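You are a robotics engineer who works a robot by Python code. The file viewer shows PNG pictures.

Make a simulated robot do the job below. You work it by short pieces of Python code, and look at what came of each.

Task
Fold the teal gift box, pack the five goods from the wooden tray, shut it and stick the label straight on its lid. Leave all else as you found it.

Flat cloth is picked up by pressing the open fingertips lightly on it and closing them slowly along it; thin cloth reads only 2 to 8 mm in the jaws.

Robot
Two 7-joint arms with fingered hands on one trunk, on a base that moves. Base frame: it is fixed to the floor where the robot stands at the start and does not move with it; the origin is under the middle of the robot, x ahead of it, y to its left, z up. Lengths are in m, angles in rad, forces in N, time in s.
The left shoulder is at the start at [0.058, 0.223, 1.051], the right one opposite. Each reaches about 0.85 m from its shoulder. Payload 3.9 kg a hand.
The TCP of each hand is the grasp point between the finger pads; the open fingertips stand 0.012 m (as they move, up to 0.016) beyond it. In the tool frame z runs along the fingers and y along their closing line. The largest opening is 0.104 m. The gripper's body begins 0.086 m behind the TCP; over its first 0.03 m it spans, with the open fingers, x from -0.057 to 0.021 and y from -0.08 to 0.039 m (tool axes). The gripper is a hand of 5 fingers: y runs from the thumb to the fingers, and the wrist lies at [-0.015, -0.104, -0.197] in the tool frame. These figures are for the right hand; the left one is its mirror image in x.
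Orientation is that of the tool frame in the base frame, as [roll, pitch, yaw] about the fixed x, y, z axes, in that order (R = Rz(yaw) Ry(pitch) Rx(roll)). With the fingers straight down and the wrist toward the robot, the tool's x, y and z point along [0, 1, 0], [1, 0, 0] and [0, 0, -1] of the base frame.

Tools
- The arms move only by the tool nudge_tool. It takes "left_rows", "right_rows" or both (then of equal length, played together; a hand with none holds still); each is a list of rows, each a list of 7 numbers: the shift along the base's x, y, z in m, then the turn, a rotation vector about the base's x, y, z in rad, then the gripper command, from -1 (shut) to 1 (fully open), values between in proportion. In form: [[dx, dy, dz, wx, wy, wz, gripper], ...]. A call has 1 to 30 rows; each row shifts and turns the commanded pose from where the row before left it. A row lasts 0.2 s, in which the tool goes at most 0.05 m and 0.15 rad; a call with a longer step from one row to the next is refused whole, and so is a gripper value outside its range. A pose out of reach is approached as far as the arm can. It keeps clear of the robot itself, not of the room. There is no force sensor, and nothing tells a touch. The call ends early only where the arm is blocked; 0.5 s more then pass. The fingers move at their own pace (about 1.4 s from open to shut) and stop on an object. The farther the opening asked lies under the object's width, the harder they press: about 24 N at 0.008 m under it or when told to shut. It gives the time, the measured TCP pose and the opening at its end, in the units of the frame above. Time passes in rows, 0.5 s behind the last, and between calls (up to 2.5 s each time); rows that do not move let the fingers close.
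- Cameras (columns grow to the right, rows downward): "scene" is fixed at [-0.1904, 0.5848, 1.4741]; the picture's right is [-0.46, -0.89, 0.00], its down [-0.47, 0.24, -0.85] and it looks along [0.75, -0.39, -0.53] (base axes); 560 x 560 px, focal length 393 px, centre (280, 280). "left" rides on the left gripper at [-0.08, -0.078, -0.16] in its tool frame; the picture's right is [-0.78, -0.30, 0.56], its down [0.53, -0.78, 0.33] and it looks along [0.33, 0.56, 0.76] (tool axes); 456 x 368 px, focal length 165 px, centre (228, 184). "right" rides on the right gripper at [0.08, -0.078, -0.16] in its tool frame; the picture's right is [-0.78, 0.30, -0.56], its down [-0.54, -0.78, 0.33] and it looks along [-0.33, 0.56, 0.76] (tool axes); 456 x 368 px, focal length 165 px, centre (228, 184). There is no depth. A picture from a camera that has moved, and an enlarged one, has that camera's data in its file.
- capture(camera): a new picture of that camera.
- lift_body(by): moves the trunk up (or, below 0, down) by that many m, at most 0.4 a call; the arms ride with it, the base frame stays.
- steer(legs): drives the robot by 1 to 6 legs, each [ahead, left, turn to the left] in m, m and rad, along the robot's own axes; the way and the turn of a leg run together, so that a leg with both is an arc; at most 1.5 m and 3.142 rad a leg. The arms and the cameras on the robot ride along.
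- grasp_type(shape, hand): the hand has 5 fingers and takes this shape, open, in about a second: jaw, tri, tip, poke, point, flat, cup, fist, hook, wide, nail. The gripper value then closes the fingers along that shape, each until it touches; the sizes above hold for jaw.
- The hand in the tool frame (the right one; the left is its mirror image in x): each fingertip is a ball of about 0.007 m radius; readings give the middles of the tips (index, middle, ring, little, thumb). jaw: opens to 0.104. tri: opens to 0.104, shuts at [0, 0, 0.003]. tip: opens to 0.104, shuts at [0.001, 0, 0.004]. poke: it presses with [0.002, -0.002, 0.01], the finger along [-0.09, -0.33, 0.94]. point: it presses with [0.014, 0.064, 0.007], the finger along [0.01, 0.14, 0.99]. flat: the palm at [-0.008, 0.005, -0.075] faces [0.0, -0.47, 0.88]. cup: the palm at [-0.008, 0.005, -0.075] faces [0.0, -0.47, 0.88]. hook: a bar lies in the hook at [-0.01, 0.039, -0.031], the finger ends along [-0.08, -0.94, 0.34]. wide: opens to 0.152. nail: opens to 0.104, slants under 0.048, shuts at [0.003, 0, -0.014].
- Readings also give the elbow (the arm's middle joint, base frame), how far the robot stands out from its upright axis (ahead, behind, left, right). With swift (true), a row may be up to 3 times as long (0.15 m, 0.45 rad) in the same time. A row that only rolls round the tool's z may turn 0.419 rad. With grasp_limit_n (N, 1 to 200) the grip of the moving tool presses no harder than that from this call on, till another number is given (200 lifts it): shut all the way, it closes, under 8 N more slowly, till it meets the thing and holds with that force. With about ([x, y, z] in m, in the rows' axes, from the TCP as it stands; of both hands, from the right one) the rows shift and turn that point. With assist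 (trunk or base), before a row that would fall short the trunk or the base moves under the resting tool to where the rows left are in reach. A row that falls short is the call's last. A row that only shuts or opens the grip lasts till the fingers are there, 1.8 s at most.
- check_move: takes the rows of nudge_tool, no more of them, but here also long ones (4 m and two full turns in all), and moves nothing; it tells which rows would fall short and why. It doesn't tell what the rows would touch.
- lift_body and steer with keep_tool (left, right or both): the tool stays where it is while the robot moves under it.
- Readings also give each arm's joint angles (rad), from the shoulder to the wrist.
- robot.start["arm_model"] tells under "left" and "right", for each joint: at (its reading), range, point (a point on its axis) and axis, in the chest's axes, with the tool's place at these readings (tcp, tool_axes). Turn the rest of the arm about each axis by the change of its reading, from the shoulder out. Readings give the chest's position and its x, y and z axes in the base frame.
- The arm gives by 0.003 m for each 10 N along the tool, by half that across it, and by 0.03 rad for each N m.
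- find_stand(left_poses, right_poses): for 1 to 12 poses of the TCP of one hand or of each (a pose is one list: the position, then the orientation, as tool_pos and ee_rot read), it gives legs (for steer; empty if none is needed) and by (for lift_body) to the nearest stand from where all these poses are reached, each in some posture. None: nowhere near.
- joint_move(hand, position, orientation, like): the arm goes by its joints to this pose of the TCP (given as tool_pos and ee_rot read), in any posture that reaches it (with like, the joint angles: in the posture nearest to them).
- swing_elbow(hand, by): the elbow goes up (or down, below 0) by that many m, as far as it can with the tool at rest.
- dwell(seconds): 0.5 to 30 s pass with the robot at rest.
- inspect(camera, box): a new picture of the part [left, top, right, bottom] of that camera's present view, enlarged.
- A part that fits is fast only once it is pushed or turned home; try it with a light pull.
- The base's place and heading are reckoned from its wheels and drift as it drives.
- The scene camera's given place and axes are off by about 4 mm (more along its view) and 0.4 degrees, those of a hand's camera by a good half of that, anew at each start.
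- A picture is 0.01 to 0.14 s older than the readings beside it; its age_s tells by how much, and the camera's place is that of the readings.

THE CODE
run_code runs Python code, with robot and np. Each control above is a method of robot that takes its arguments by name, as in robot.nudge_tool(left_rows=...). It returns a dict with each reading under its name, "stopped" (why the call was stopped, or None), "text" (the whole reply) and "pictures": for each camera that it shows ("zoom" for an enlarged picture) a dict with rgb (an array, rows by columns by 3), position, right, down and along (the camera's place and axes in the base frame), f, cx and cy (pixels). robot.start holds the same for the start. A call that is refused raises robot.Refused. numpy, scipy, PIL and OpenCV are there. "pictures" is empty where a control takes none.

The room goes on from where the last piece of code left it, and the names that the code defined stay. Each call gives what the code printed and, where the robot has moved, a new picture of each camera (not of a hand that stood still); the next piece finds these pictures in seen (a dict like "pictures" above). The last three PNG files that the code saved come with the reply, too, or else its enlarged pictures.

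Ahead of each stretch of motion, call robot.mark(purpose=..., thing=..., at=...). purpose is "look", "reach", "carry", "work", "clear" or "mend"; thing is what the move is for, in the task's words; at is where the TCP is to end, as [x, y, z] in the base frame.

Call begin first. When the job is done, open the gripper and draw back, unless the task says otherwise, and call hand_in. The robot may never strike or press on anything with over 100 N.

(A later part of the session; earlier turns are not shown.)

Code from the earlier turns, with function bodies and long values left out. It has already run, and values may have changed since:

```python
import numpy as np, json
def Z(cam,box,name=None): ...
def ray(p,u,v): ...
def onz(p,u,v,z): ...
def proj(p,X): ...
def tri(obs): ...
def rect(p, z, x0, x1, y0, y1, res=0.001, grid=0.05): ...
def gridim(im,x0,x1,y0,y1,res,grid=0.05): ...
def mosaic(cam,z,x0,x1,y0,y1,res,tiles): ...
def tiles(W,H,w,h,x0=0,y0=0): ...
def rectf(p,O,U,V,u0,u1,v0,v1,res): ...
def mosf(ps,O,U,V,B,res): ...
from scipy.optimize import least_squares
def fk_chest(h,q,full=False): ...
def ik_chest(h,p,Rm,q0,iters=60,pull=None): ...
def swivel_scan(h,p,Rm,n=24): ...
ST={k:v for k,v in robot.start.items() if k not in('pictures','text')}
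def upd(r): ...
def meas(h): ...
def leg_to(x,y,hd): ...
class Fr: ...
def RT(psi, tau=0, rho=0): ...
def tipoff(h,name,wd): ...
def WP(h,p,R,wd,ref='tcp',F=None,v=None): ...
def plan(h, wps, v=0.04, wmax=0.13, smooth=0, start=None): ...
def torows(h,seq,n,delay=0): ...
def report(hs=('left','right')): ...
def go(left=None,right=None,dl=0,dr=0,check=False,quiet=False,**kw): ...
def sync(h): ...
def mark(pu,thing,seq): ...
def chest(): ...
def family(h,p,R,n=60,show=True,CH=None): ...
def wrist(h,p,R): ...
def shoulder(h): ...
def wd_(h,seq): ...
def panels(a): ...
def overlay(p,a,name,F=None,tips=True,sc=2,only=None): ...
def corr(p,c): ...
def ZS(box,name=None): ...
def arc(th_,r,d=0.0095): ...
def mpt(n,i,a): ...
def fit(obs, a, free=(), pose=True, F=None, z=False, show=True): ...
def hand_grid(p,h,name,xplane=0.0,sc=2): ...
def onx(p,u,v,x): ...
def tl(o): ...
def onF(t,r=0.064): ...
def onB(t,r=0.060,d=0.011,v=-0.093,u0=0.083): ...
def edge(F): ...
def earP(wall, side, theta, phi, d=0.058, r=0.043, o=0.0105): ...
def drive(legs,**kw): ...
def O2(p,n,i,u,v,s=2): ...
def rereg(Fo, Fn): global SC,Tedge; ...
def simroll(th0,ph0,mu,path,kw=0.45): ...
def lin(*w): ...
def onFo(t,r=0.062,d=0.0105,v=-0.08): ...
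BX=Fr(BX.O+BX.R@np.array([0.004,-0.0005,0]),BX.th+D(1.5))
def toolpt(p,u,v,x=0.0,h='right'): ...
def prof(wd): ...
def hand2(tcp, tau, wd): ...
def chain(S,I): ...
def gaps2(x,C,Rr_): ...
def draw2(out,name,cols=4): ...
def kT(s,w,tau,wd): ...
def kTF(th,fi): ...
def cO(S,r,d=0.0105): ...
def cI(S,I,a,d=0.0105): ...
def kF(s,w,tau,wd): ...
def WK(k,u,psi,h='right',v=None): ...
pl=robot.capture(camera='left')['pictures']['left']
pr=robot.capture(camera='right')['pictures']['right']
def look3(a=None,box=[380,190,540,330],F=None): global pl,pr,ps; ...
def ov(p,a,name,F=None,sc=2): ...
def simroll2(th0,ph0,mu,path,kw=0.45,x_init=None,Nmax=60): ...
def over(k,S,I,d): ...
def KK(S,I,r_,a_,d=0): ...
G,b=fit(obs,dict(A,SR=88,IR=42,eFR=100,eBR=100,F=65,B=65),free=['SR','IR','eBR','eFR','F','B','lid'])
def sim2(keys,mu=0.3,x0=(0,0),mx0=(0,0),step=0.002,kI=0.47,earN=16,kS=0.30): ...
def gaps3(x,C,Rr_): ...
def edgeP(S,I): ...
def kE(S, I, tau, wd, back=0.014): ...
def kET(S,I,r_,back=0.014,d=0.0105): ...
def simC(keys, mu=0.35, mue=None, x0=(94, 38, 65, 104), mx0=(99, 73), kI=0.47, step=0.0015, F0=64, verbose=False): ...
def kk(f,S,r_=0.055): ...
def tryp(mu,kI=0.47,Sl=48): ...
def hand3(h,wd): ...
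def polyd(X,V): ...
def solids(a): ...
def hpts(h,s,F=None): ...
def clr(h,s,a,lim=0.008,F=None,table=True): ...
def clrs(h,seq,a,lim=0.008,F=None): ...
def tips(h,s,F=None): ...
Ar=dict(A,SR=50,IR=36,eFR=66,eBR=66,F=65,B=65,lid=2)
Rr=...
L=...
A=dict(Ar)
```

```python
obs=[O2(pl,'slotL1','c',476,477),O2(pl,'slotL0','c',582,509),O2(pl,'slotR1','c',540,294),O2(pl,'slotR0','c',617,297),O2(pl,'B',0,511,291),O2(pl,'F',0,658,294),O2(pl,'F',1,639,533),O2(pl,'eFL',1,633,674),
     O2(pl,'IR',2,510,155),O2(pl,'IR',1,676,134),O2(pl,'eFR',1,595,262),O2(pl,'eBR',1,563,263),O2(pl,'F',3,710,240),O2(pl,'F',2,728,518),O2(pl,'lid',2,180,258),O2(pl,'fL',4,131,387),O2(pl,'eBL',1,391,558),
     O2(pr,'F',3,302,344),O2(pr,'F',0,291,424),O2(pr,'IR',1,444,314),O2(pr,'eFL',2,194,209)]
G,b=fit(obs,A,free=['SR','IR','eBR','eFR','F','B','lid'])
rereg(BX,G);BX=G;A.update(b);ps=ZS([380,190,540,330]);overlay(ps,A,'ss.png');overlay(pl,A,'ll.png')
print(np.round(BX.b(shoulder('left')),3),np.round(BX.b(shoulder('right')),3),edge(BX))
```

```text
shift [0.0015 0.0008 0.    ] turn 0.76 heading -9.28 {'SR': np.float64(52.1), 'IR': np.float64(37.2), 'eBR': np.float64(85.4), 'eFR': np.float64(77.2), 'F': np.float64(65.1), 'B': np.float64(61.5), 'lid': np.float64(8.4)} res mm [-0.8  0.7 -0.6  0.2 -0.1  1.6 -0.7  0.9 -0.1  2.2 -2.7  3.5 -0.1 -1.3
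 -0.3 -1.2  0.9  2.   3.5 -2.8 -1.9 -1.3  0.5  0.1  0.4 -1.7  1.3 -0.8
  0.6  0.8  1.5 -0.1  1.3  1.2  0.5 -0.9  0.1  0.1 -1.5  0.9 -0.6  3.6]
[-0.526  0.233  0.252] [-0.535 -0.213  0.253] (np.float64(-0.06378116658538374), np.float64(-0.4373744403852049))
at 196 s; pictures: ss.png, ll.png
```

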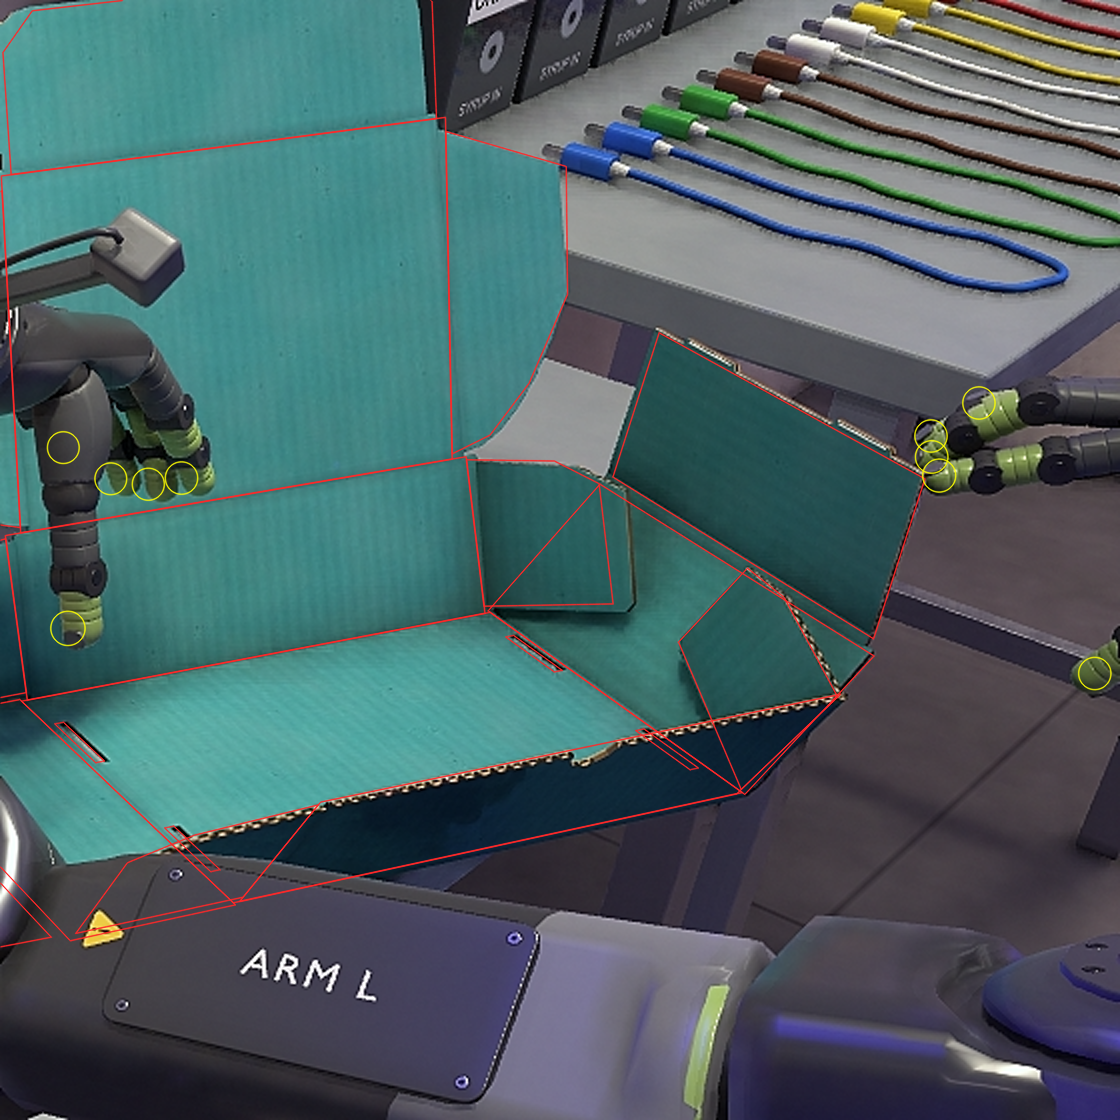

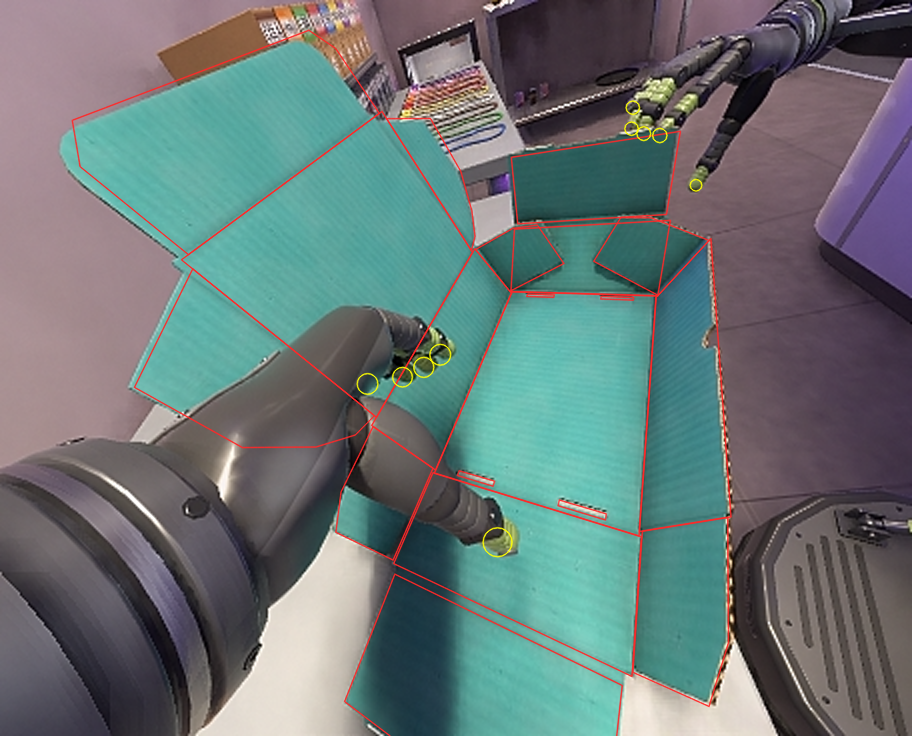

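```python
A.update(B=64.5,lid=3,eBR=76)
RC=RT(-40,18,-45);tC=np.array([0.031,0.171,0.0105]);zC=RC[:,2]
wl=[WP('left',[0.0,0.245,0.10],RT(-42,14,-38),0.104,'thumb'),WP('left',tC-0.10*zC+[0.008,0.03,0.005],RC,0.104,'thumb'),WP('left',tC-0.075*zC+[0.012,0.012,0],RC,0.104,'thumb'),
    WP('left',tC-0.02*zC+[0.003,0.002,0],RC,0.104,'thumb',v=0.025),WP('left',tC+[0,0,0.002],RC,0.104,'thumb',v=0.012)]
L=plan('left',wl,v=0.03)
clrs('left',L,A,0.012);r=go(L,None,check=True)
for wd,B_ in((0.104,64.5),(0.085,72),(0.07,82),(0.065,85),(0.06,87)):
  for ta in(18,22,26):
    s=WP('left',tC,RT(-40,ta,-45),wd,'thumb');print(wd,B_,ta,tips('left',s),clr('left',s,dict(A,B=B_),0.005))
```

```text
0 [0.031 0.159 0.115] 0.55 {}
1 [0.039 0.183 0.114] 0.557 {}
2 [0.047 0.208 0.114] 0.564 {}
3 [0.067 0.224 0.109] 0.584 {}
4 [0.091 0.237 0.103] 0.609 {}
5 [0.111 0.244 0.095] 0.629 {}
6 [0.11  0.22  0.081] 0.623 {}
7 [0.105 0.2   0.067] 0.614 {}
8 [0.098 0.182 0.054] 0.605 {}
9 [0.091 0.165 0.04 ] 0.597 {'index-eBL': 11, 'index-fL': 7}
10 [0.087 0.155 0.033] 0.592 {'index-eBL': 6, 'index-fL': 5, 'thumb-SL': 9, 'thumb-table': 12}
11 [0.083 0.146 0.027] 0.588 {'index-B': 9, 'index-eBL': 2, 'index-fL': 4, 'thumb-SL': 2, 'thumb-table': 5}
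12 rows: every row is in reach
left fingertips at the last pose, as now bent (base frame): [[0.66, -0.246, 0.845], [0.669, -0.24, 0.831], [0.68, -0.231, 0.822], [0.691, -0.209, 0.824], [0.571, -0.176, 0.815]]
0.104 64.5 18 {'thumb': array([0.031, 0.171, 0.01 ]), 'index': array([0.131, 0.115, 0.04 ]), 'middle': array([0.139, 0.123, 0.028]), 'ring': array([0.148, 0.135, 0.018])} {'index-eBL': 2, 'thumb-SL': 0, 'thumb-table': 3}
0.104 64.5 22 {'thumb': array([0.031, 0.171, 0.01 ]), 'index': array([0.132, 0.121, 0.045]), 'middle': array([0.14 , 0.129, 0.033]), 'ring': array([0.149, 0.141, 0.024])} {'index-eBL': 1, 'thumb-SL': 0, 'thumb-table': 3}
0.104 64.5 26 {'thumb': array([0.031, 0.171, 0.01 ]), 'index': array([0.133, 0.127, 0.051]), 'middle': array([0.141, 0.135, 0.039]), 'ring': array([0.15 , 0.147, 0.029])} {'index-eBL': 1, 'thumb-SL': 0, 'thumb-table': 3}
0.085 72 18 {'thumb': array([0.031, 0.171, 0.01 ]), 'index': array([0.114, 0.123, 0.036]), 'middle': array([0.122, 0.132, 0.023]), 'ring': array([0.132, 0.143, 0.014])} {'index-eBL': -4, 'thumb-SL': 0, 'thumb-table': 3}
0.085 72 22 {'thumb': array([0.031, 0.171, 0.01 ]), 'index': array([0.115, 0.128, 0.04 ]), 'middle': array([0.123, 0.137, 0.028]), 'ring': array([0.133, 0.149, 0.019])} {'index-eBL': -4, 'thumb-SL': 0, 'thumb-table': 3}
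0.085 72 26 {'thumb': array([0.031, 0.171, 0.01 ]), 'index': array([0.116, 0.133, 0.045]), 'middle': array([0.124, 0.142, 0.033]), 'ring': array([0.133, 0.154, 0.023])} {'index-eBL': -5, 'thumb-SL': 0, 'thumb-table': 3}
0.07 82 18 {'thumb': array([0.031, 0.171, 0.01 ]), 'index': array([0.101, 0.13 , 0.032]), 'middle': array([0.109, 0.138, 0.02 ]), 'ring': array([0.119, 0.15 , 0.011])} {'index-B': 4, 'index-eBL': -2, 'thumb-SL': 0, 'thumb-table': 3, 'ring-table': 4, 'little-table': 3}
0.07 82 22 {'thumb': array([0.031, 0.171, 0.01 ]), 'index': array([0.102, 0.134, 0.036]), 'middle': array([0.11 , 0.143, 0.024]), 'ring': array([0.119, 0.154, 0.015])} {'index-eBL': -3, 'thumb-SL': 0, 'thumb-table': 3}
0.07 82 26 {'thumb': array([0.031, 0.171, 0.01 ]), 'index': array([0.103, 0.138, 0.04 ]), 'middle': array([0.111, 0.147, 0.028]), 'ring': array([0.12 , 0.159, 0.019])} {'index-eBL': -4, 'thumb-SL': 0, 'thumb-table': 3}
0.065 85 18 {'thumb': array([0.031, 0.171, 0.01 ]), 'index': array([0.097, 0.132, 0.031]), 'middle': array([0.105, 0.141, 0.019]), 'ring': array([0.114, 0.152, 0.01 ])} {'index-B': 3, 'index-eBL': -1, 'thumb-SL': 0, 'thumb-table': 3, 'ring-table': 3, 'little-table': 2}
0.065 85 22 {'thumb': array([0.031, 0.171, 0.01 ]), 'index': array([0.098, 0.136, 0.035]), 'middle': array([0.106, 0.145, 0.023]), 'ring': array([0.115, 0.156, 0.014])} {'index-eBL': -3, 'thumb-SL': 0, 'thumb-table': 3}
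0.065 85 26 {'thumb': array([0.031, 0.171, 0.01 ]), 'index': array([0.098, 0.14 , 0.039]), 'middle': array([0.106, 0.149, 0.026]), 'ring': array([0.115, 0.161, 0.017])} {'index-eBL': -4, 'thumb-SL': 0, 'thumb-table': 3}
0.06 87 18 {'thumb': array([0.031, 0.171, 0.01 ]), 'index': array([0.092, 0.134, 0.03 ]), 'middle': array([0.1  , 0.143, 0.018]), 'ring': array([0.11 , 0.154, 0.009])} {'index-B': 2, 'index-eBL': -2, 'thumb-SL': 0, 'thumb-table': 3, 'ring-table': 2, 'little-table': 1}
0.06 87 22 {'thumb': array([0.031, 0.171, 0.01 ]), 'index': array([0.093, 0.138, 0.034]), 'middle': array([0.101, 0.147, 0.021]), 'ring': array([0.111, 0.158, 0.012])} {'index-eBL': -3, 'thumb-SL': 0, 'thumb-table': 3, 'little-table': 4}
0.06 87 26 {'thumb': array([0.031, 0.171, 0.01 ]), 'index': array([0.094, 0.142, 0.037]), 'middle': array([0.102, 0.15 , 0.025]), 'ring': array([0.111, 0.162, 0.016])} {'index-eBL': -4, 'thumb-SL': 0, 'thumb-table': 3}
at 196 s; pictures: scene
```

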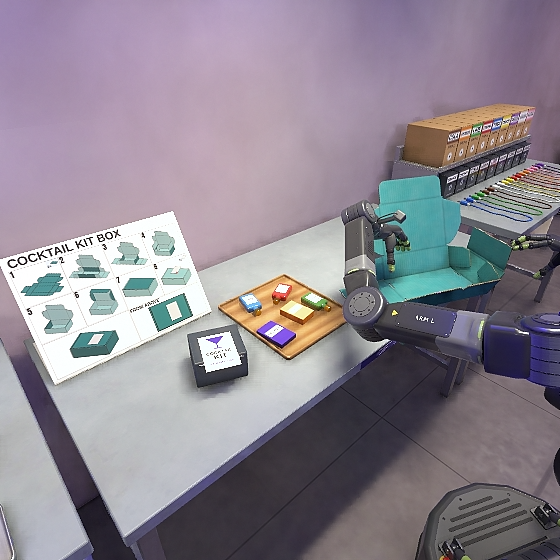

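```python
tC=np.array([0.031,0.166,0.0105])
for ro in(-45,-52):
  for ps_,ta,wd,B_ in((-42,22,0.104,64.5),(-46,25,0.104,64.5),(-50,28,0.088,74),(-55,31,0.074,84),(-58,34,0.074,85)):
    s=WP('left',tC,RT(ps_,ta,ro),wd,'thumb');print(ro,ps_,ta,wd,B_,tips('left',s)['index'],clr('left',s,dict(A,B=B_),0.008),round(np.linalg.norm(wrist('left',*s[:2])-shoulder('left')),3),np.round(BX.b(wrist('left',*s[:2])),3))
```

```text
-45 -42 22 0.104 64.5 [0.13  0.112 0.045] {'index-B': 5, 'index-eBL': 0, 'index-fL': 1, 'thumb-SL': 0, 'thumb-table': 3} 0.583 [0.032 0.34  0.119]
-45 -46 25 0.104 64.5 [0.127 0.11  0.049] {'index-B': 1, 'index-lid': 6, 'index-eBL': -2, 'index-fL': -3, 'thumb-SL': 0, 'thumb-table': 3} 0.588 [0.034 0.343 0.114]
-45 -50 28 0.088 74 [0.111 0.115 0.048] {'index-B': 1, 'index-eBL': -3, 'index-fL': 5, 'thumb-SL': 0, 'thumb-table': 3} 0.588 [0.031 0.349 0.107]
-45 -55 31 0.074 84 [0.097 0.119 0.046] {'index-B': -1, 'index-eBL': -2, 'thumb-SL': 0, 'thumb-table': 3} 0.592 [0.033 0.355 0.099]
-45 -58 34 0.074 85 [0.095 0.12  0.049] {'index-B': -2, 'index-eBL': -3, 'thumb-SL': 0, 'thumb-table': 3} 0.595 [0.034 0.358 0.093]
-52 -42 22 0.104 64.5 [0.133 0.115 0.042] {'index-eBL': 3, 'thumb-SL': 0, 'thumb-table': 3} 0.597 [0.04  0.349 0.102]
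-52 -46 25 0.104 64.5 [0.131 0.113 0.045] {'index-eBL': 3, 'index-fL': 7, 'thumb-SL': 0, 'thumb-table': 3} 0.601 [0.043 0.351 0.098]
-52 -50 28 0.088 74 [0.115 0.118 0.044] {'index-B': 7, 'index-eBL': 0, 'thumb-SL': 0, 'thumb-table': 3} 0.601 [0.04  0.356 0.092]
-52 -55 31 0.074 84 [0.1   0.122 0.043] {'index-B': 3, 'index-eBL': 2, 'thumb-SL': 0, 'thumb-table': 3, 'little-table': 7} 0.605 [0.041 0.361 0.085]
-52 -58 34 0.074 85 [0.099 0.122 0.045] {'index-B': 2, 'index-eBL': 3, 'thumb-SL': 0, 'thumb-table': 3} 0.608 [0.042 0.363 0.08 ]
at 196 s; pictures: none, as the robot has not moved
```

```python
def kTI(h,th,ix,rho=0,v=None):
    th=np.array(th,float);ix=np.array(ix,float);sg=1 if h=='right' else -1
    def f(x): return (RT(x[0],x[1],rho)@(tipoff(h,'index',x[2])-tipoff(h,'thumb',x[2]))-(ix-th))*1e3
    d=ix-th;s=least_squares(f,[np.degrees(np.arctan2(d[1],d[0])),30,0.08],x_scale=[1,1,.001]);ps_,ta,wd=s.x
    if wd>0.1045: print('too wide',round(wd,4))
    return WP(h,ix,RT(ps_,ta,rho),min(wd,0.104),'index',v=v),np.round(s.x,3)
RC=RT(-43,22,-50);zC=RC[:,2]
wl=[WP('left',[0.0,0.24,0.10],RT(-42,16,-38),0.104,'thumb'),WP('left',tC-0.10*zC+[0.006,0.028,0.008],RC,0.104,'thumb'),WP('left',tC-0.075*zC+[0.01,0.012,0.002],RC,0.104,'thumb'),
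    WP('left',tC-0.02*zC+[0.003,0.001,0.002],RC,0.104,'thumb',v=0.025),WP('left',tC+[0,0,0.002],RC,0.104,'thumb',v=0.012),WP('left',tC+[0,0,-0.005],RC,0.104,'thumb',v=0.007)]
L=plan('left',wl,v=0.03)
k0,x=kTI('right',[-0.128,-0.245,0.052],[-0.052,-0.2,0.124]);print(x)
Rr=plan('right',[k0],v=0.01,wmax=0.05)
clrs('left',L,A,0.008);clrs('right',Rr,A,0.01)
r=go(L,Rr,check=True)
if 'every row' in r['text']:
    mark('reach','back wall of the teal gift box',L)
    r=go(L,Rr);look3(box=[335,170,495,330])
```

```text
[26.735 39.755  0.1  ]
0 [0.031 0.158 0.116] 0.548 {}
1 [0.039 0.18  0.115] 0.553 {}
2 [0.047 0.203 0.115] 0.558 {}
3 [0.065 0.22  0.109] 0.58 {}
4 [0.089 0.235 0.101] 0.61 {}
5 [0.11  0.246 0.093] 0.637 {}
6 [0.11  0.222 0.078] 0.63 {}
7 [0.105 0.2   0.065] 0.622 {}
8 [0.098 0.181 0.053] 0.612 {}
9 [0.091 0.161 0.041] 0.604 {}
10 [0.087 0.151 0.034] 0.599 {'index-eBL': 7, 'index-fL': 7}
11 [0.084 0.143 0.028] 0.596 {'index-eBL': 3, 'index-fL': 6, 'thumb-SL': 2, 'thumb-table': 5}
12 [0.084 0.143 0.021] 0.597 {'index-eBL': 0, 'thumb-SL': -5, 'thumb-table': -2, 'ring-table': 7, 'little-table': 8}
0 [-0.085 -0.241  0.095] 0.386 {}
1 [-0.086 -0.239  0.095] 0.375 {}
2 [-0.086 -0.237  0.094] 0.363 {}
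3 [-0.087 -0.235  0.094] 0.353 {}
4 [-0.088 -0.233  0.093] 0.342 {}
5 [-0.088 -0.231  0.092] 0.332 {}
6 [-0.089 -0.23   0.092] 0.322 {}
7 [-0.089 -0.228  0.091] 0.312 {}
8 [-0.09  -0.226  0.091] 0.303 {}
13 rows: left hand would fall short: row 6 (row 6: the arm is stretched; short by 0.005 m and 0.017 rad; another posture of the arm reaches the last pose; with assist the robot looks for a place from which the rows are in reach)
left fingertips at the last pose, as now bent (base frame): [[0.66, -0.249, 0.84], [0.668, -0.244, 0.826], [0.679, -0.236, 0.816], [0.691, -0.213, 0.815], [0.57, -0.181, 0.808]]
right fingertips at the last pose, as now bent (base frame): [[0.43, -0.528, 0.926], [0.436, -0.544, 0.926], [0.44, -0.559, 0.929], [0.431, -0.579, 0.942], [0.344, -0.561, 0.852]]
at 196 s; pictures: scene
```

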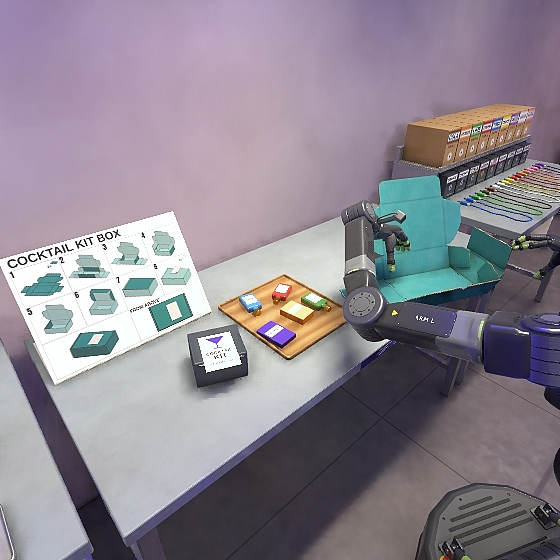

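```python
wl[1]=WP('left',tC-0.10*zC+[0.0,0.012,0.008],RT(-37,20,-45),0.104,'thumb');wl[2]=WP('left',tC-0.075*zC+[0.006,0.004,0.002],RT(-40,21,-48),0.104,'thumb')
L=plan('left',wl,v=0.03)
clrs('left',L,A,0.012)
r=go(L,Rr,check=True)
if 'every row' in r['text'] and not any(clr('left',s,A,0.004) for s in L[:-3]):
    mark('reach','back wall of the teal gift box',L)
    r=go(L,Rr);look3(box=[335,170,495,330])
```

```text
0 [0.031 0.158 0.116] 0.548 {}
1 [0.039 0.181 0.115] 0.553 {}
2 [0.047 0.204 0.115] 0.559 {}
3 [0.068 0.219 0.108] 0.575 {}
4 [0.093 0.23  0.099] 0.596 {}
5 [0.106 0.223 0.085] 0.608 {}
6 [0.104 0.201 0.069] 0.611 {}
7 [0.098 0.181 0.055] 0.607 {}
8 [0.092 0.162 0.042] 0.603 {'index-eBL': 12, 'index-fL': 8}
9 [0.087 0.152 0.035] 0.599 {'index-eBL': 7, 'index-fL': 7, 'thumb-SL': 9, 'thumb-table': 12}
10 [0.084 0.143 0.028] 0.596 {'index-B': 9, 'index-eBL': 3, 'index-fL': 6, 'thumb-SL': 2, 'thumb-table': 5}
11 [0.084 0.143 0.021] 0.597 {'index-B': 11, 'middle-eBL': 11, 'index-eBL': 0, 'palm2-eBL': 9, 'index-fL': 11, 'thumb-SL': -5, 'thumb-table': -2, 'ring-table': 7, 'little-table': 8}
12 rows: every row is in reach
left fingertips at the last pose, as now bent (base frame): [[0.66, -0.249, 0.84], [0.668, -0.244, 0.826], [0.679, -0.236, 0.815], [0.691, -0.213, 0.815], [0.57, -0.181, 0.807]]
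right fingertips at the last pose, as now bent (base frame): [[0.43, -0.528, 0.926], [0.436, -0.544, 0.926], [0.44, -0.559, 0.929], [0.431, -0.579, 0.942], [0.344, -0.561, 0.852]]
left tcp [0.0842 0.1406 0.0251] err mm [ 0.7 -2.2  3.8] rot deg [ 0.2 -0.   0.2] w 0.0984 elbow [-0.266  0.358  0.103] q [1.154, 0.45, -0.595, 0.812, 1.895, -1.143, -0.386]
    idx [0.1314 0.111  0.0417] mid [0.1399 0.1179 0.0279] thumb [0.0312 0.1638 0.0114]
right tcp [-0.0901 -0.2258  0.0914] err mm [-0.1  0.1  0.8] rot deg [0.3 0.  0.2] w 0.0965 elbow [-0.508 -0.496  0.088] q [0.251, 1.04, -0.113, 2.276, 0.791, -0.586, 0.347]
    idx [-0.0518 -0.1993  0.1264] mid [-0.0439 -0.2148  0.1247] thumb [-0.1283 -0.2452  0.0527]
t 199.9 chest [-0.0491, -0.2392, 1.059]
at 200 s; pictures: scene, right, left, ll.png, rr.png, ss.png
```

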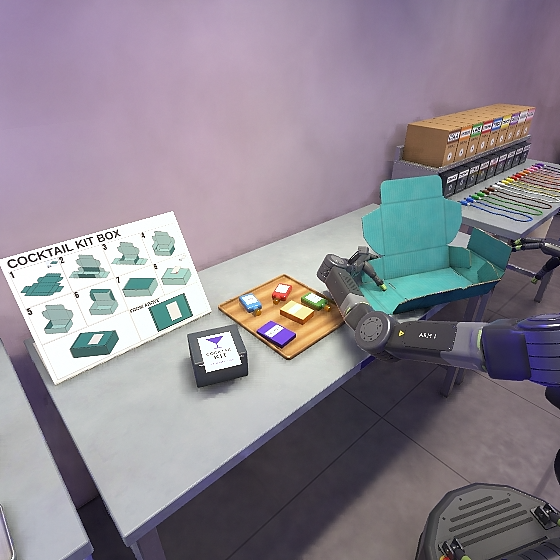

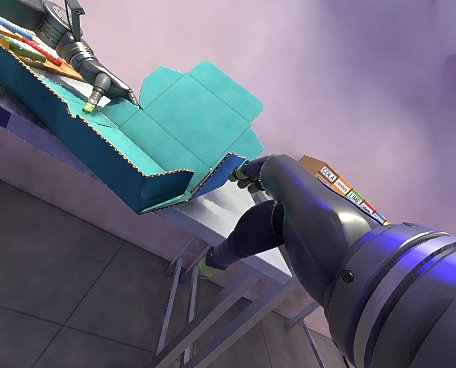

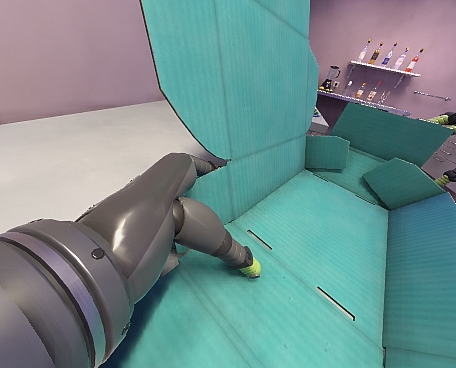

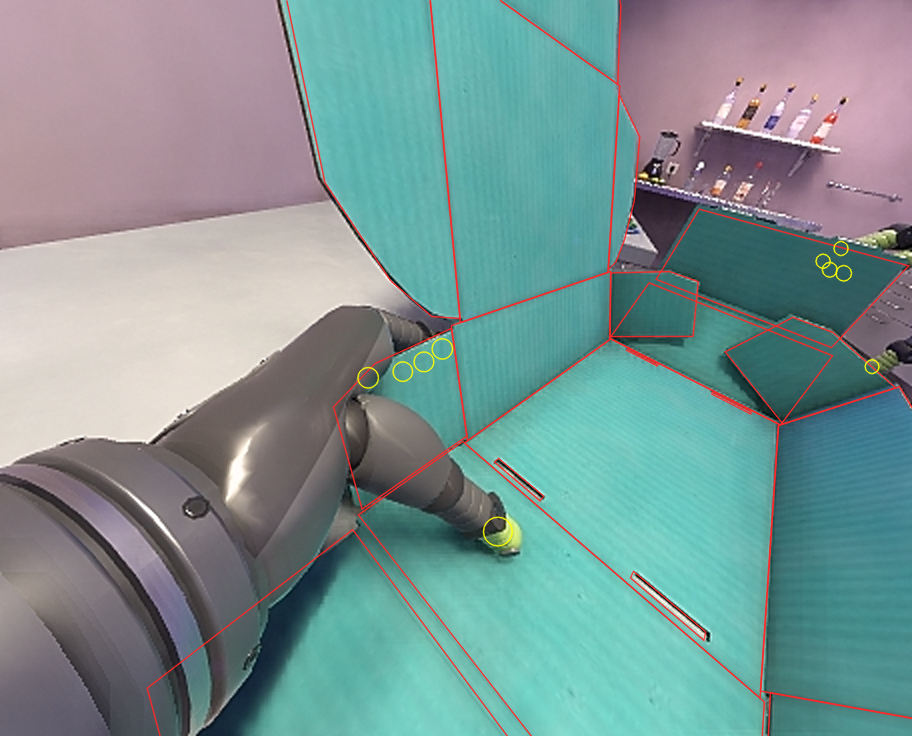

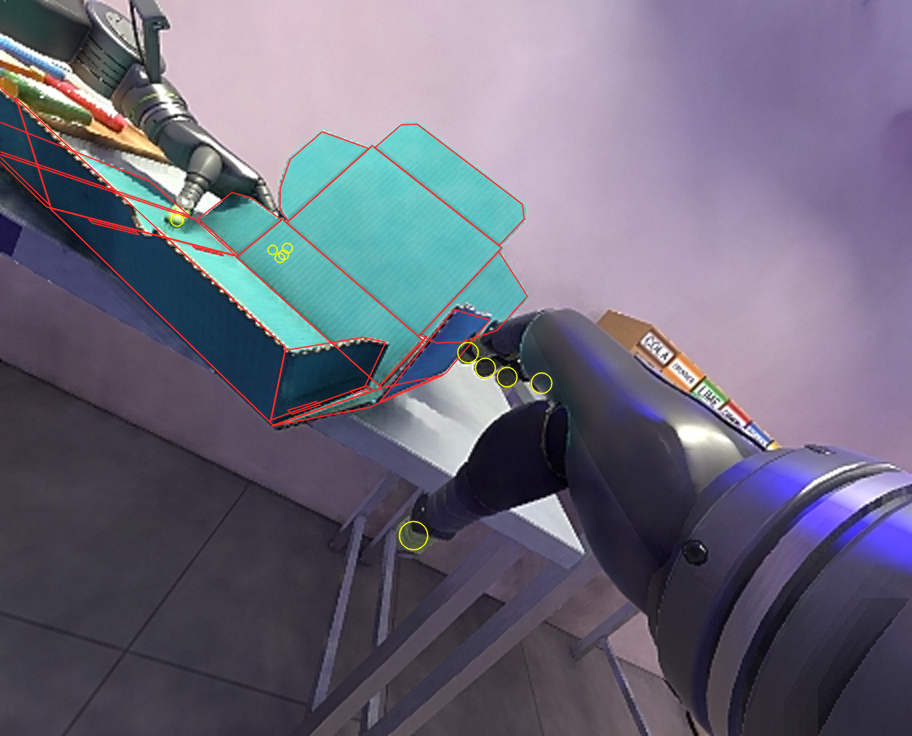

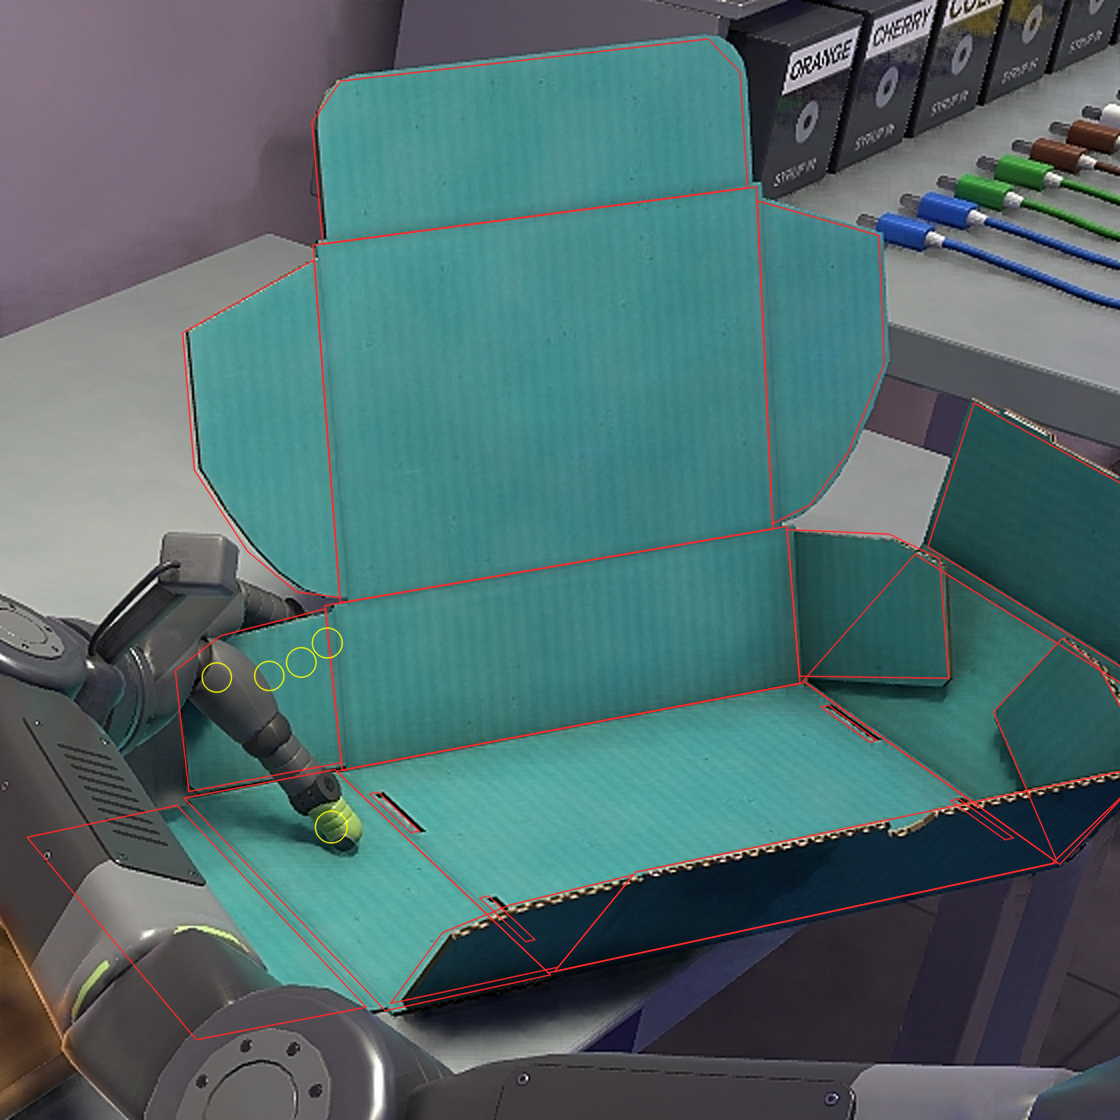

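```python
z1=Z('right',[0,0,130,110],'z1.png')
tC2=np.array([0.031,0.165,0.005])
L=plan('left',[WP('left',tC2,RT(-48,25,-47),0.088,'thumb'),WP('left',tC2,RT(-54,28,-44),0.071,'thumb')],v=0.004)
for s in L: 
    s2=(s[0]+[0,0,0.0045],s[1],s[2]);print(tips('left',s2)['index'],clr('left',s2,dict(A,B=85),0.005),np.round(BX.b(wrist('left',*s2[:2])),3))
def IXp(S,I,a,u,d=0.0105): c=cI(S,I,a,d);return [u,c[0],c[1]]
KS=[(70,38,65,[-0.128,-0.18,0.058],0.056,-0.052,0),(86,46,65,[-0.126,-0.132,0.06],0.058,-0.052,0),(90,58,66,[-0.119,-0.112,0.055],0.06,-0.048,0),(90,70,78,onFo(78,0.057,v=-0.108),0.06,-0.043,0),
    (90,80,86,onFo(86,0.057,v=-0.108),0.06,-0.04,0),(90,98,86,onFo(86,0.055,v=-0.108),0.06,-0.038,5),(86,112,86,onFo(86,0.053,v=-0.11),0.06,-0.038,12)]
W=[]
for S_,I_,F_,th,a_,ui,ro in KS:
    k,x=kTI('right',th,IXp(S_,I_,a_,ui),ro);W.append(k)
    print(S_,I_,x,tips('right',k)['ring'],round(np.linalg.norm(wrist('right',*k[:2])-shoulder('right')),3),clr('right',k,dict(A,SR=S_,IR=I_,F=F_,B=85,eFR=92,eBR=90),0.005,table=False))
```

```text
[0.124 0.113 0.043] {'thumb-SL': 0, 'thumb-table': 3} [0.039 0.347 0.107]
[0.116 0.114 0.043] {'thumb-SL': 0, 'thumb-table': 3} [0.037 0.347 0.107]
[0.109 0.115 0.043] {'thumb-SL': -1, 'thumb-table': 2} [0.036 0.348 0.106]
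[0.101 0.116 0.042] {'index-B': 4, 'index-eBL': 2, 'thumb-SL': -1, 'thumb-table': 2} [0.036 0.35  0.106]
[0.094 0.117 0.042] {'index-B': -3, 'index-eBL': -3, 'thumb-SL': -1, 'thumb-table': 2} [0.036 0.351 0.105]
70 38 [18.468 44.864  0.101] [-0.043 -0.181  0.142] 0.266 {'index-IR': 1}
86 46 [18.137 44.152  0.096] [-0.043 -0.134  0.14 ] 0.265 {'index-IR': 1}
90 58 [19.305 43.279  0.091] [-0.038 -0.113  0.13 ] 0.275 {'thumb-F': 2, 'index-IR': 1}
90 70 [24.74  40.39   0.079] [-0.03  -0.104  0.119] 0.294 {'thumb-F': 1, 'index-IR': 1}
90 80 [30.017 34.476  0.07 ] [-0.024 -0.098  0.11 ] 0.312 {'thumb-F': 0, 'middle-IR': 3, 'index-IR': 0}
90 98 [34.149 22.076  0.065] [-0.019 -0.092  0.087] 0.347 {'thumb-F': 1, 'middle-IR': -3, 'index-IR': 1, 'ring-IR': -3}
86 112 [33.025 15.967  0.06 ] [-0.019 -0.098  0.072] 0.37 {'thumb-F': 0, 'middle-IR': -7, 'index-IR': 0, 'ring-IR': -6, 'little-IR': -7}
at 200 s; pictures: z1.png
```

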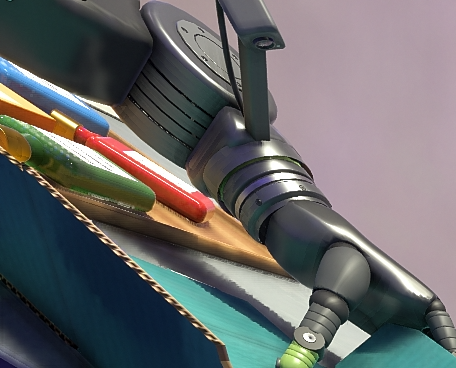

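```python
L=plan('left',[WP('left',tC2,RT(-48,25,-47),0.088,'thumb'),WP('left',tC2,RT(-53,28,-44),0.073,'thumb')],v=0.004)
KS=[(70,38,65,[-0.128,-0.18,0.058],0.056,-0.052,0,0.02),(86,46,65,[-0.126,-0.132,0.06],0.058,-0.052,0,0.018),(90,56,66,[-0.119,-0.112,0.055],0.06,-0.048,0,0.012),(90,66,78,onFo(78,0.057,v=-0.108),0.06,-0.043,0,0.008),
    (90,76,87,onFo(87,0.057,v=-0.108),0.06,-0.04,-2,0.008),(90,99,87,onFo(87,0.055,v=-0.108),0.059,-0.038,-10,0.008)]
W=[]
for S_,I_,F_,th,a_,ui,ro,vv in KS:
    k,x=kTI('right',th,IXp(S_,I_,a_,ui),ro,v=vv);W.append(k)
print(x,clr('right',k,dict(A,SR=S_,IR=I_,F=F_,B=85,eFR=92,eBR=90),0.005,table=False))
Rr=plan('right',W)
r=go(L,Rr,dr=3,check=True)
if 'every row' in r['text']:
    mark('work','right side wall of the teal gift box',Rr)
    r=go(L,Rr,dr=3);A.update(SR=90,IR=96,F=86,B=85,eFR=92,eBR=92);look3(box=[360,180,520,330])
```

```text
[27.945 23.141  0.064] {'thumb-F': 1, 'middle-IR': 1, 'index-IR': 1}
16 rows: every row is in reach
left fingertips at the last pose, as now bent (base frame): [[0.637, -0.249, 0.845], [0.648, -0.244, 0.833], [0.66, -0.237, 0.823], [0.674, -0.216, 0.825], [0.558, -0.171, 0.803]]
right fingertips at the last pose, as now bent (base frame): [[0.48, -0.39, 0.894], [0.486, -0.406, 0.896], [0.491, -0.42, 0.902], [0.486, -0.435, 0.922], [0.384, -0.437, 0.851]]
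left tcp [0.065  0.1454 0.0283] err mm [-1.4  0.9  6.9] rot deg [-0.1  0.5  0.2] w 0.0744 elbow [-0.272  0.36   0.096] q [1.131, 0.464, -0.565, 0.85, 1.92, -1.204, -0.524]
    idx [0.0953 0.1189 0.0448] mid [0.1055 0.1252 0.0333] thumb [0.0272 0.1659 0.0124]
right tcp [-0.0691 -0.0884  0.0757] err mm [-2.4  0.4  0.8] rot deg [ 0.4 -0.2 -0. ] w 0.0733 elbow [-0.351 -0.36   0.027] q [0.798, 0.489, -0.588, 2.225, 0.415, -1.384, 0.319]
    idx [-0.0313 -0.0601  0.0899] mid [-0.0232 -0.0728  0.0937] thumb [-0.0911 -0.1033  0.0602]
t 203.8 chest [-0.0489, -0.2384, 1.0598]
at 204 s; pictures: scene, right, left, ll.png, rr.png, ss.png
```

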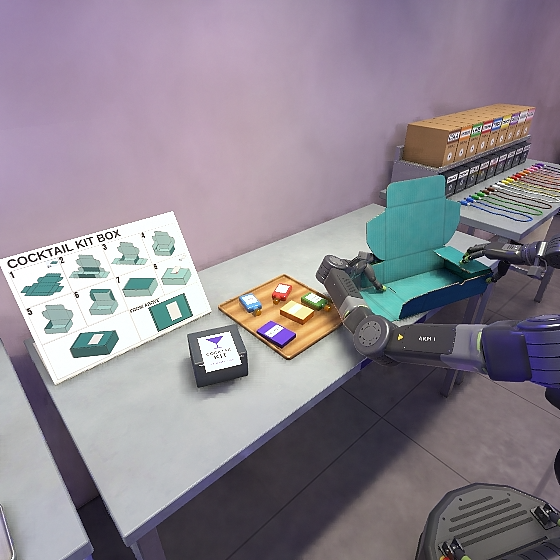

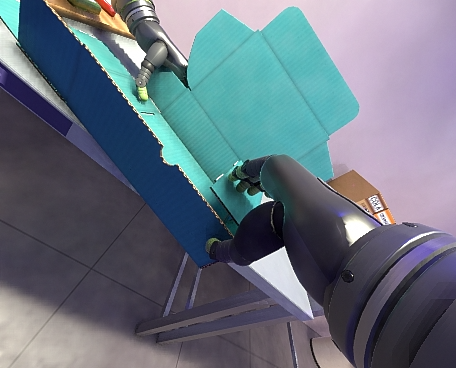

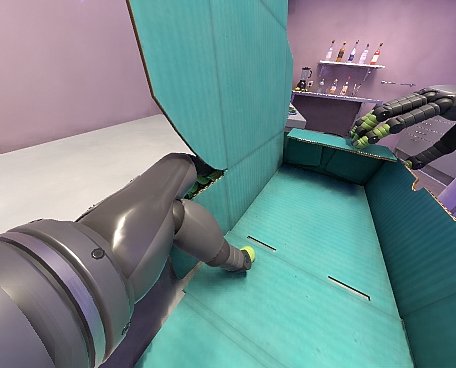

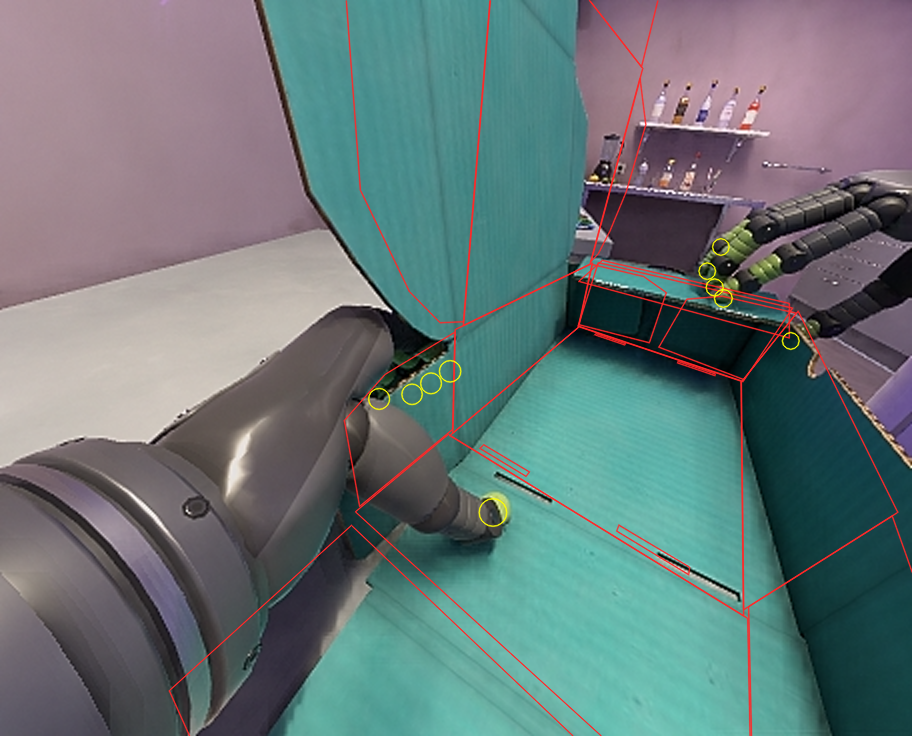

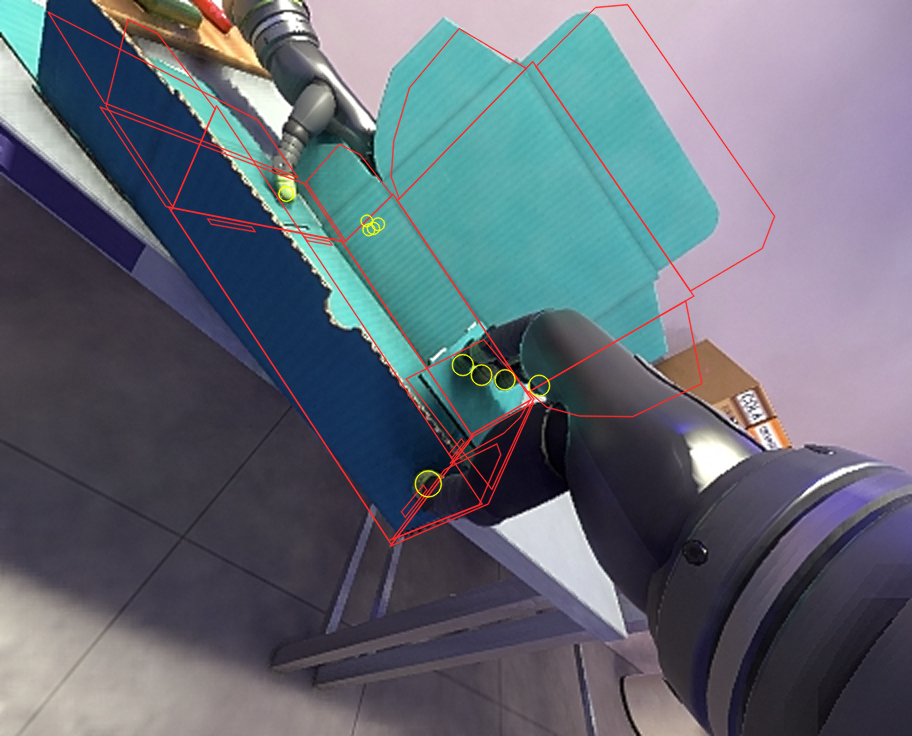

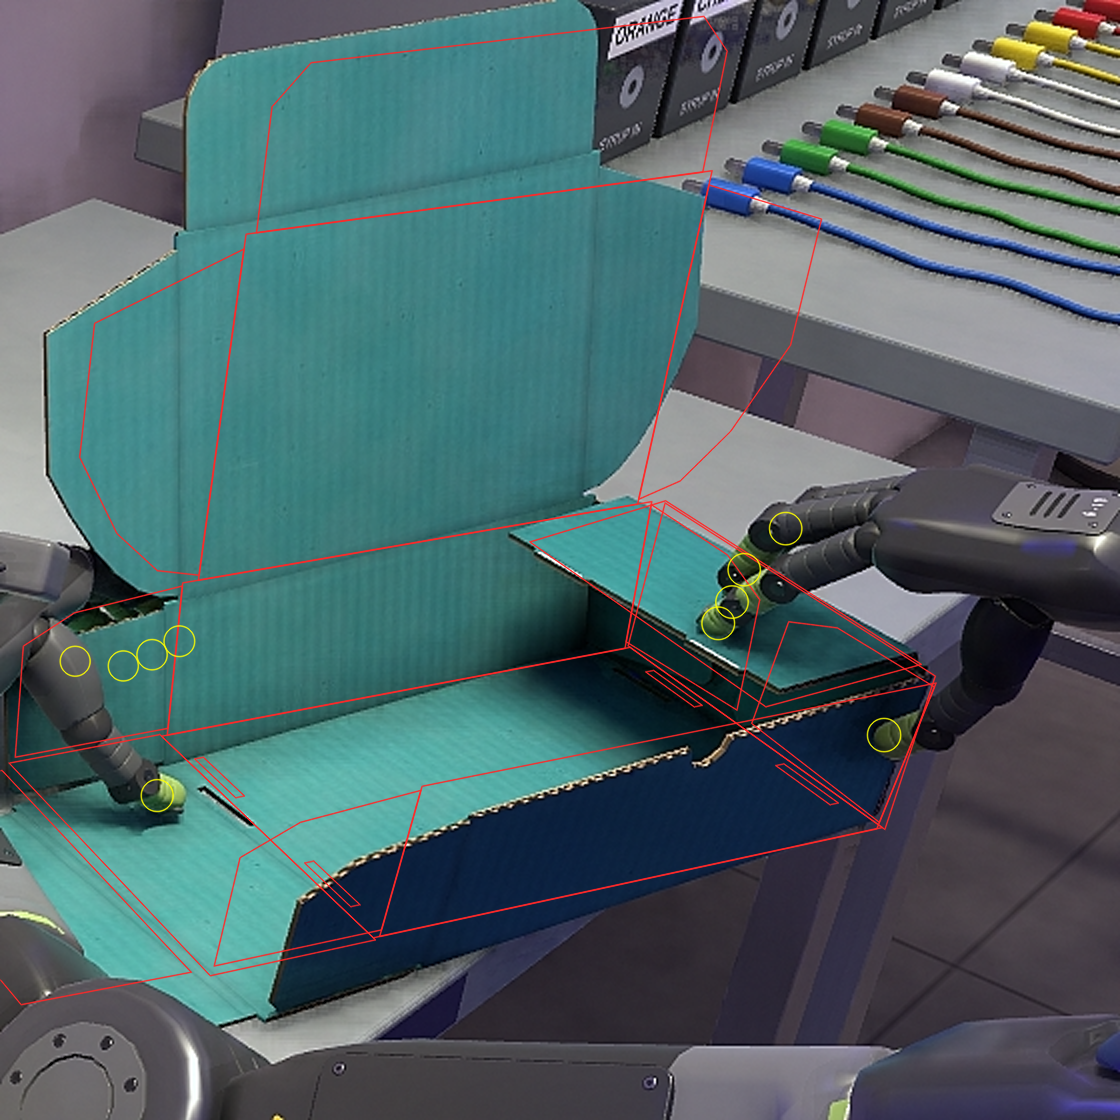

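```python
z1=Z('left',[270,105,420,215],'z1.png');z2=ZS([425,240,510,305],'z2.png');z3=Z('right',[170,140,280,280],'z3.png')
```

```text
at 206 s; pictures: z1.png, z2.png, z3.png
```

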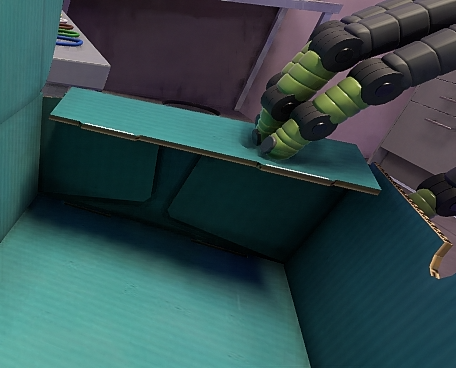

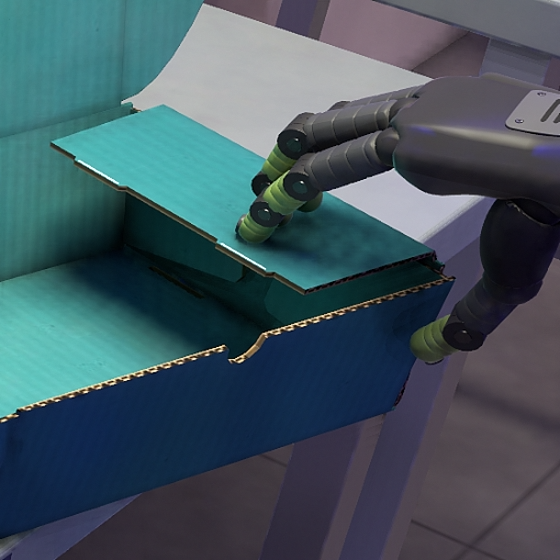

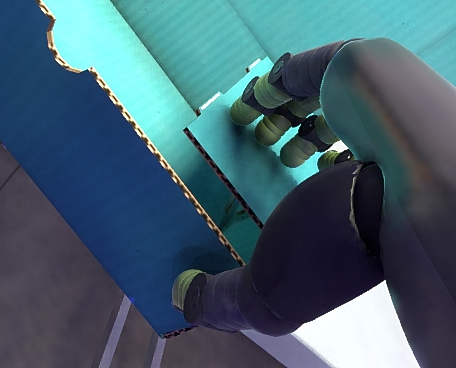

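```python
obs=[(z1,'IR',2,50,119),(z1,'IR',1,379,195),(z1,'eBR',1,150,203),(z1,'eFR',1,166,214),(z1,'B',0,38,196),(z1,'F',0,287,262),(z1,'F',3,372,165),
 (z2,'IR',2,50,146),(z2,'IR',1,304,294),(z2,'B',0,124,243),(z2,'F',3,450,279),(z2,'B',3,130,106),(z2,'IR',0,432,256),(z3,'IR',1,184,131),(z3,'F',(2,3,0.5),73,52),
 O2(pl,'slotL1','c',523,488),O2(pl,'slotL0','c',699,576),O2(pl,'F',1,803,636),O2(ps,'slotL1','c',226,806),O2(ps,'lid',3,599,152),O2(ps,'lid',2,177,235),O2(pr,'lid',2,526,64)]
G,b=fit(obs,A,free=['SR','IR','eBR','eFR','F','B','lid'])
ov(z1,b,'z1.png',G);ov(z2,b,'z2.png',G)
for h in('left','right'):
    q,R=meas(h);print(h,np.round(G.b(q+np.array(ST[h+'_fingertips'])@R.T),4))
print(edge(G))
```

```text
shift [-0.0065  0.0048 -0.    ] turn 6.66 heading -2.62 {'SR': np.float64(89.8), 'IR': np.float64(92.4), 'eBR': np.float64(95.9), 'eFR': np.float64(89.2), 'F': np.float64(82.6), 'B': np.float64(76.7), 'lid': np.float64(0.6)} res mm [ 1.   0.5 -0.1  1.   0.2  0.1  0.9  0.2  0.9 -0.3 -1.5  4.5  2.   0.1
 -0.3 -1.3 -0.6 -1.2  0.5  1.1  1.9 -2.   0.5 -2.2 -0.2 -1.9 -0.7  0.6
  3.5 -2.5  2.  -0.8 -1.  -1.3 -1.2 -1.5  0.3 -0.6 -0.3  0.4  0.   0.1
 -7.4 -1.2]
left [[0.1143 0.1015 0.0448]
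 [0.1252 0.1066 0.0333]
 [0.1355 0.1136 0.0235]
 [0.1512 0.129  0.0216]
 [0.0521 0.156  0.0124]]
right [[-0.0322 -0.0616  0.0899]
 [-0.0256 -0.0752  0.0937]
 [-0.0174 -0.0882  0.1025]
 [-0.0203 -0.1032  0.1206]
 [-0.0966 -0.0975  0.0602]]
(np.float64(-0.05690453895466814), np.float64(-0.3050503851215737))
at 206 s; pictures: z1.png, z2.png
```

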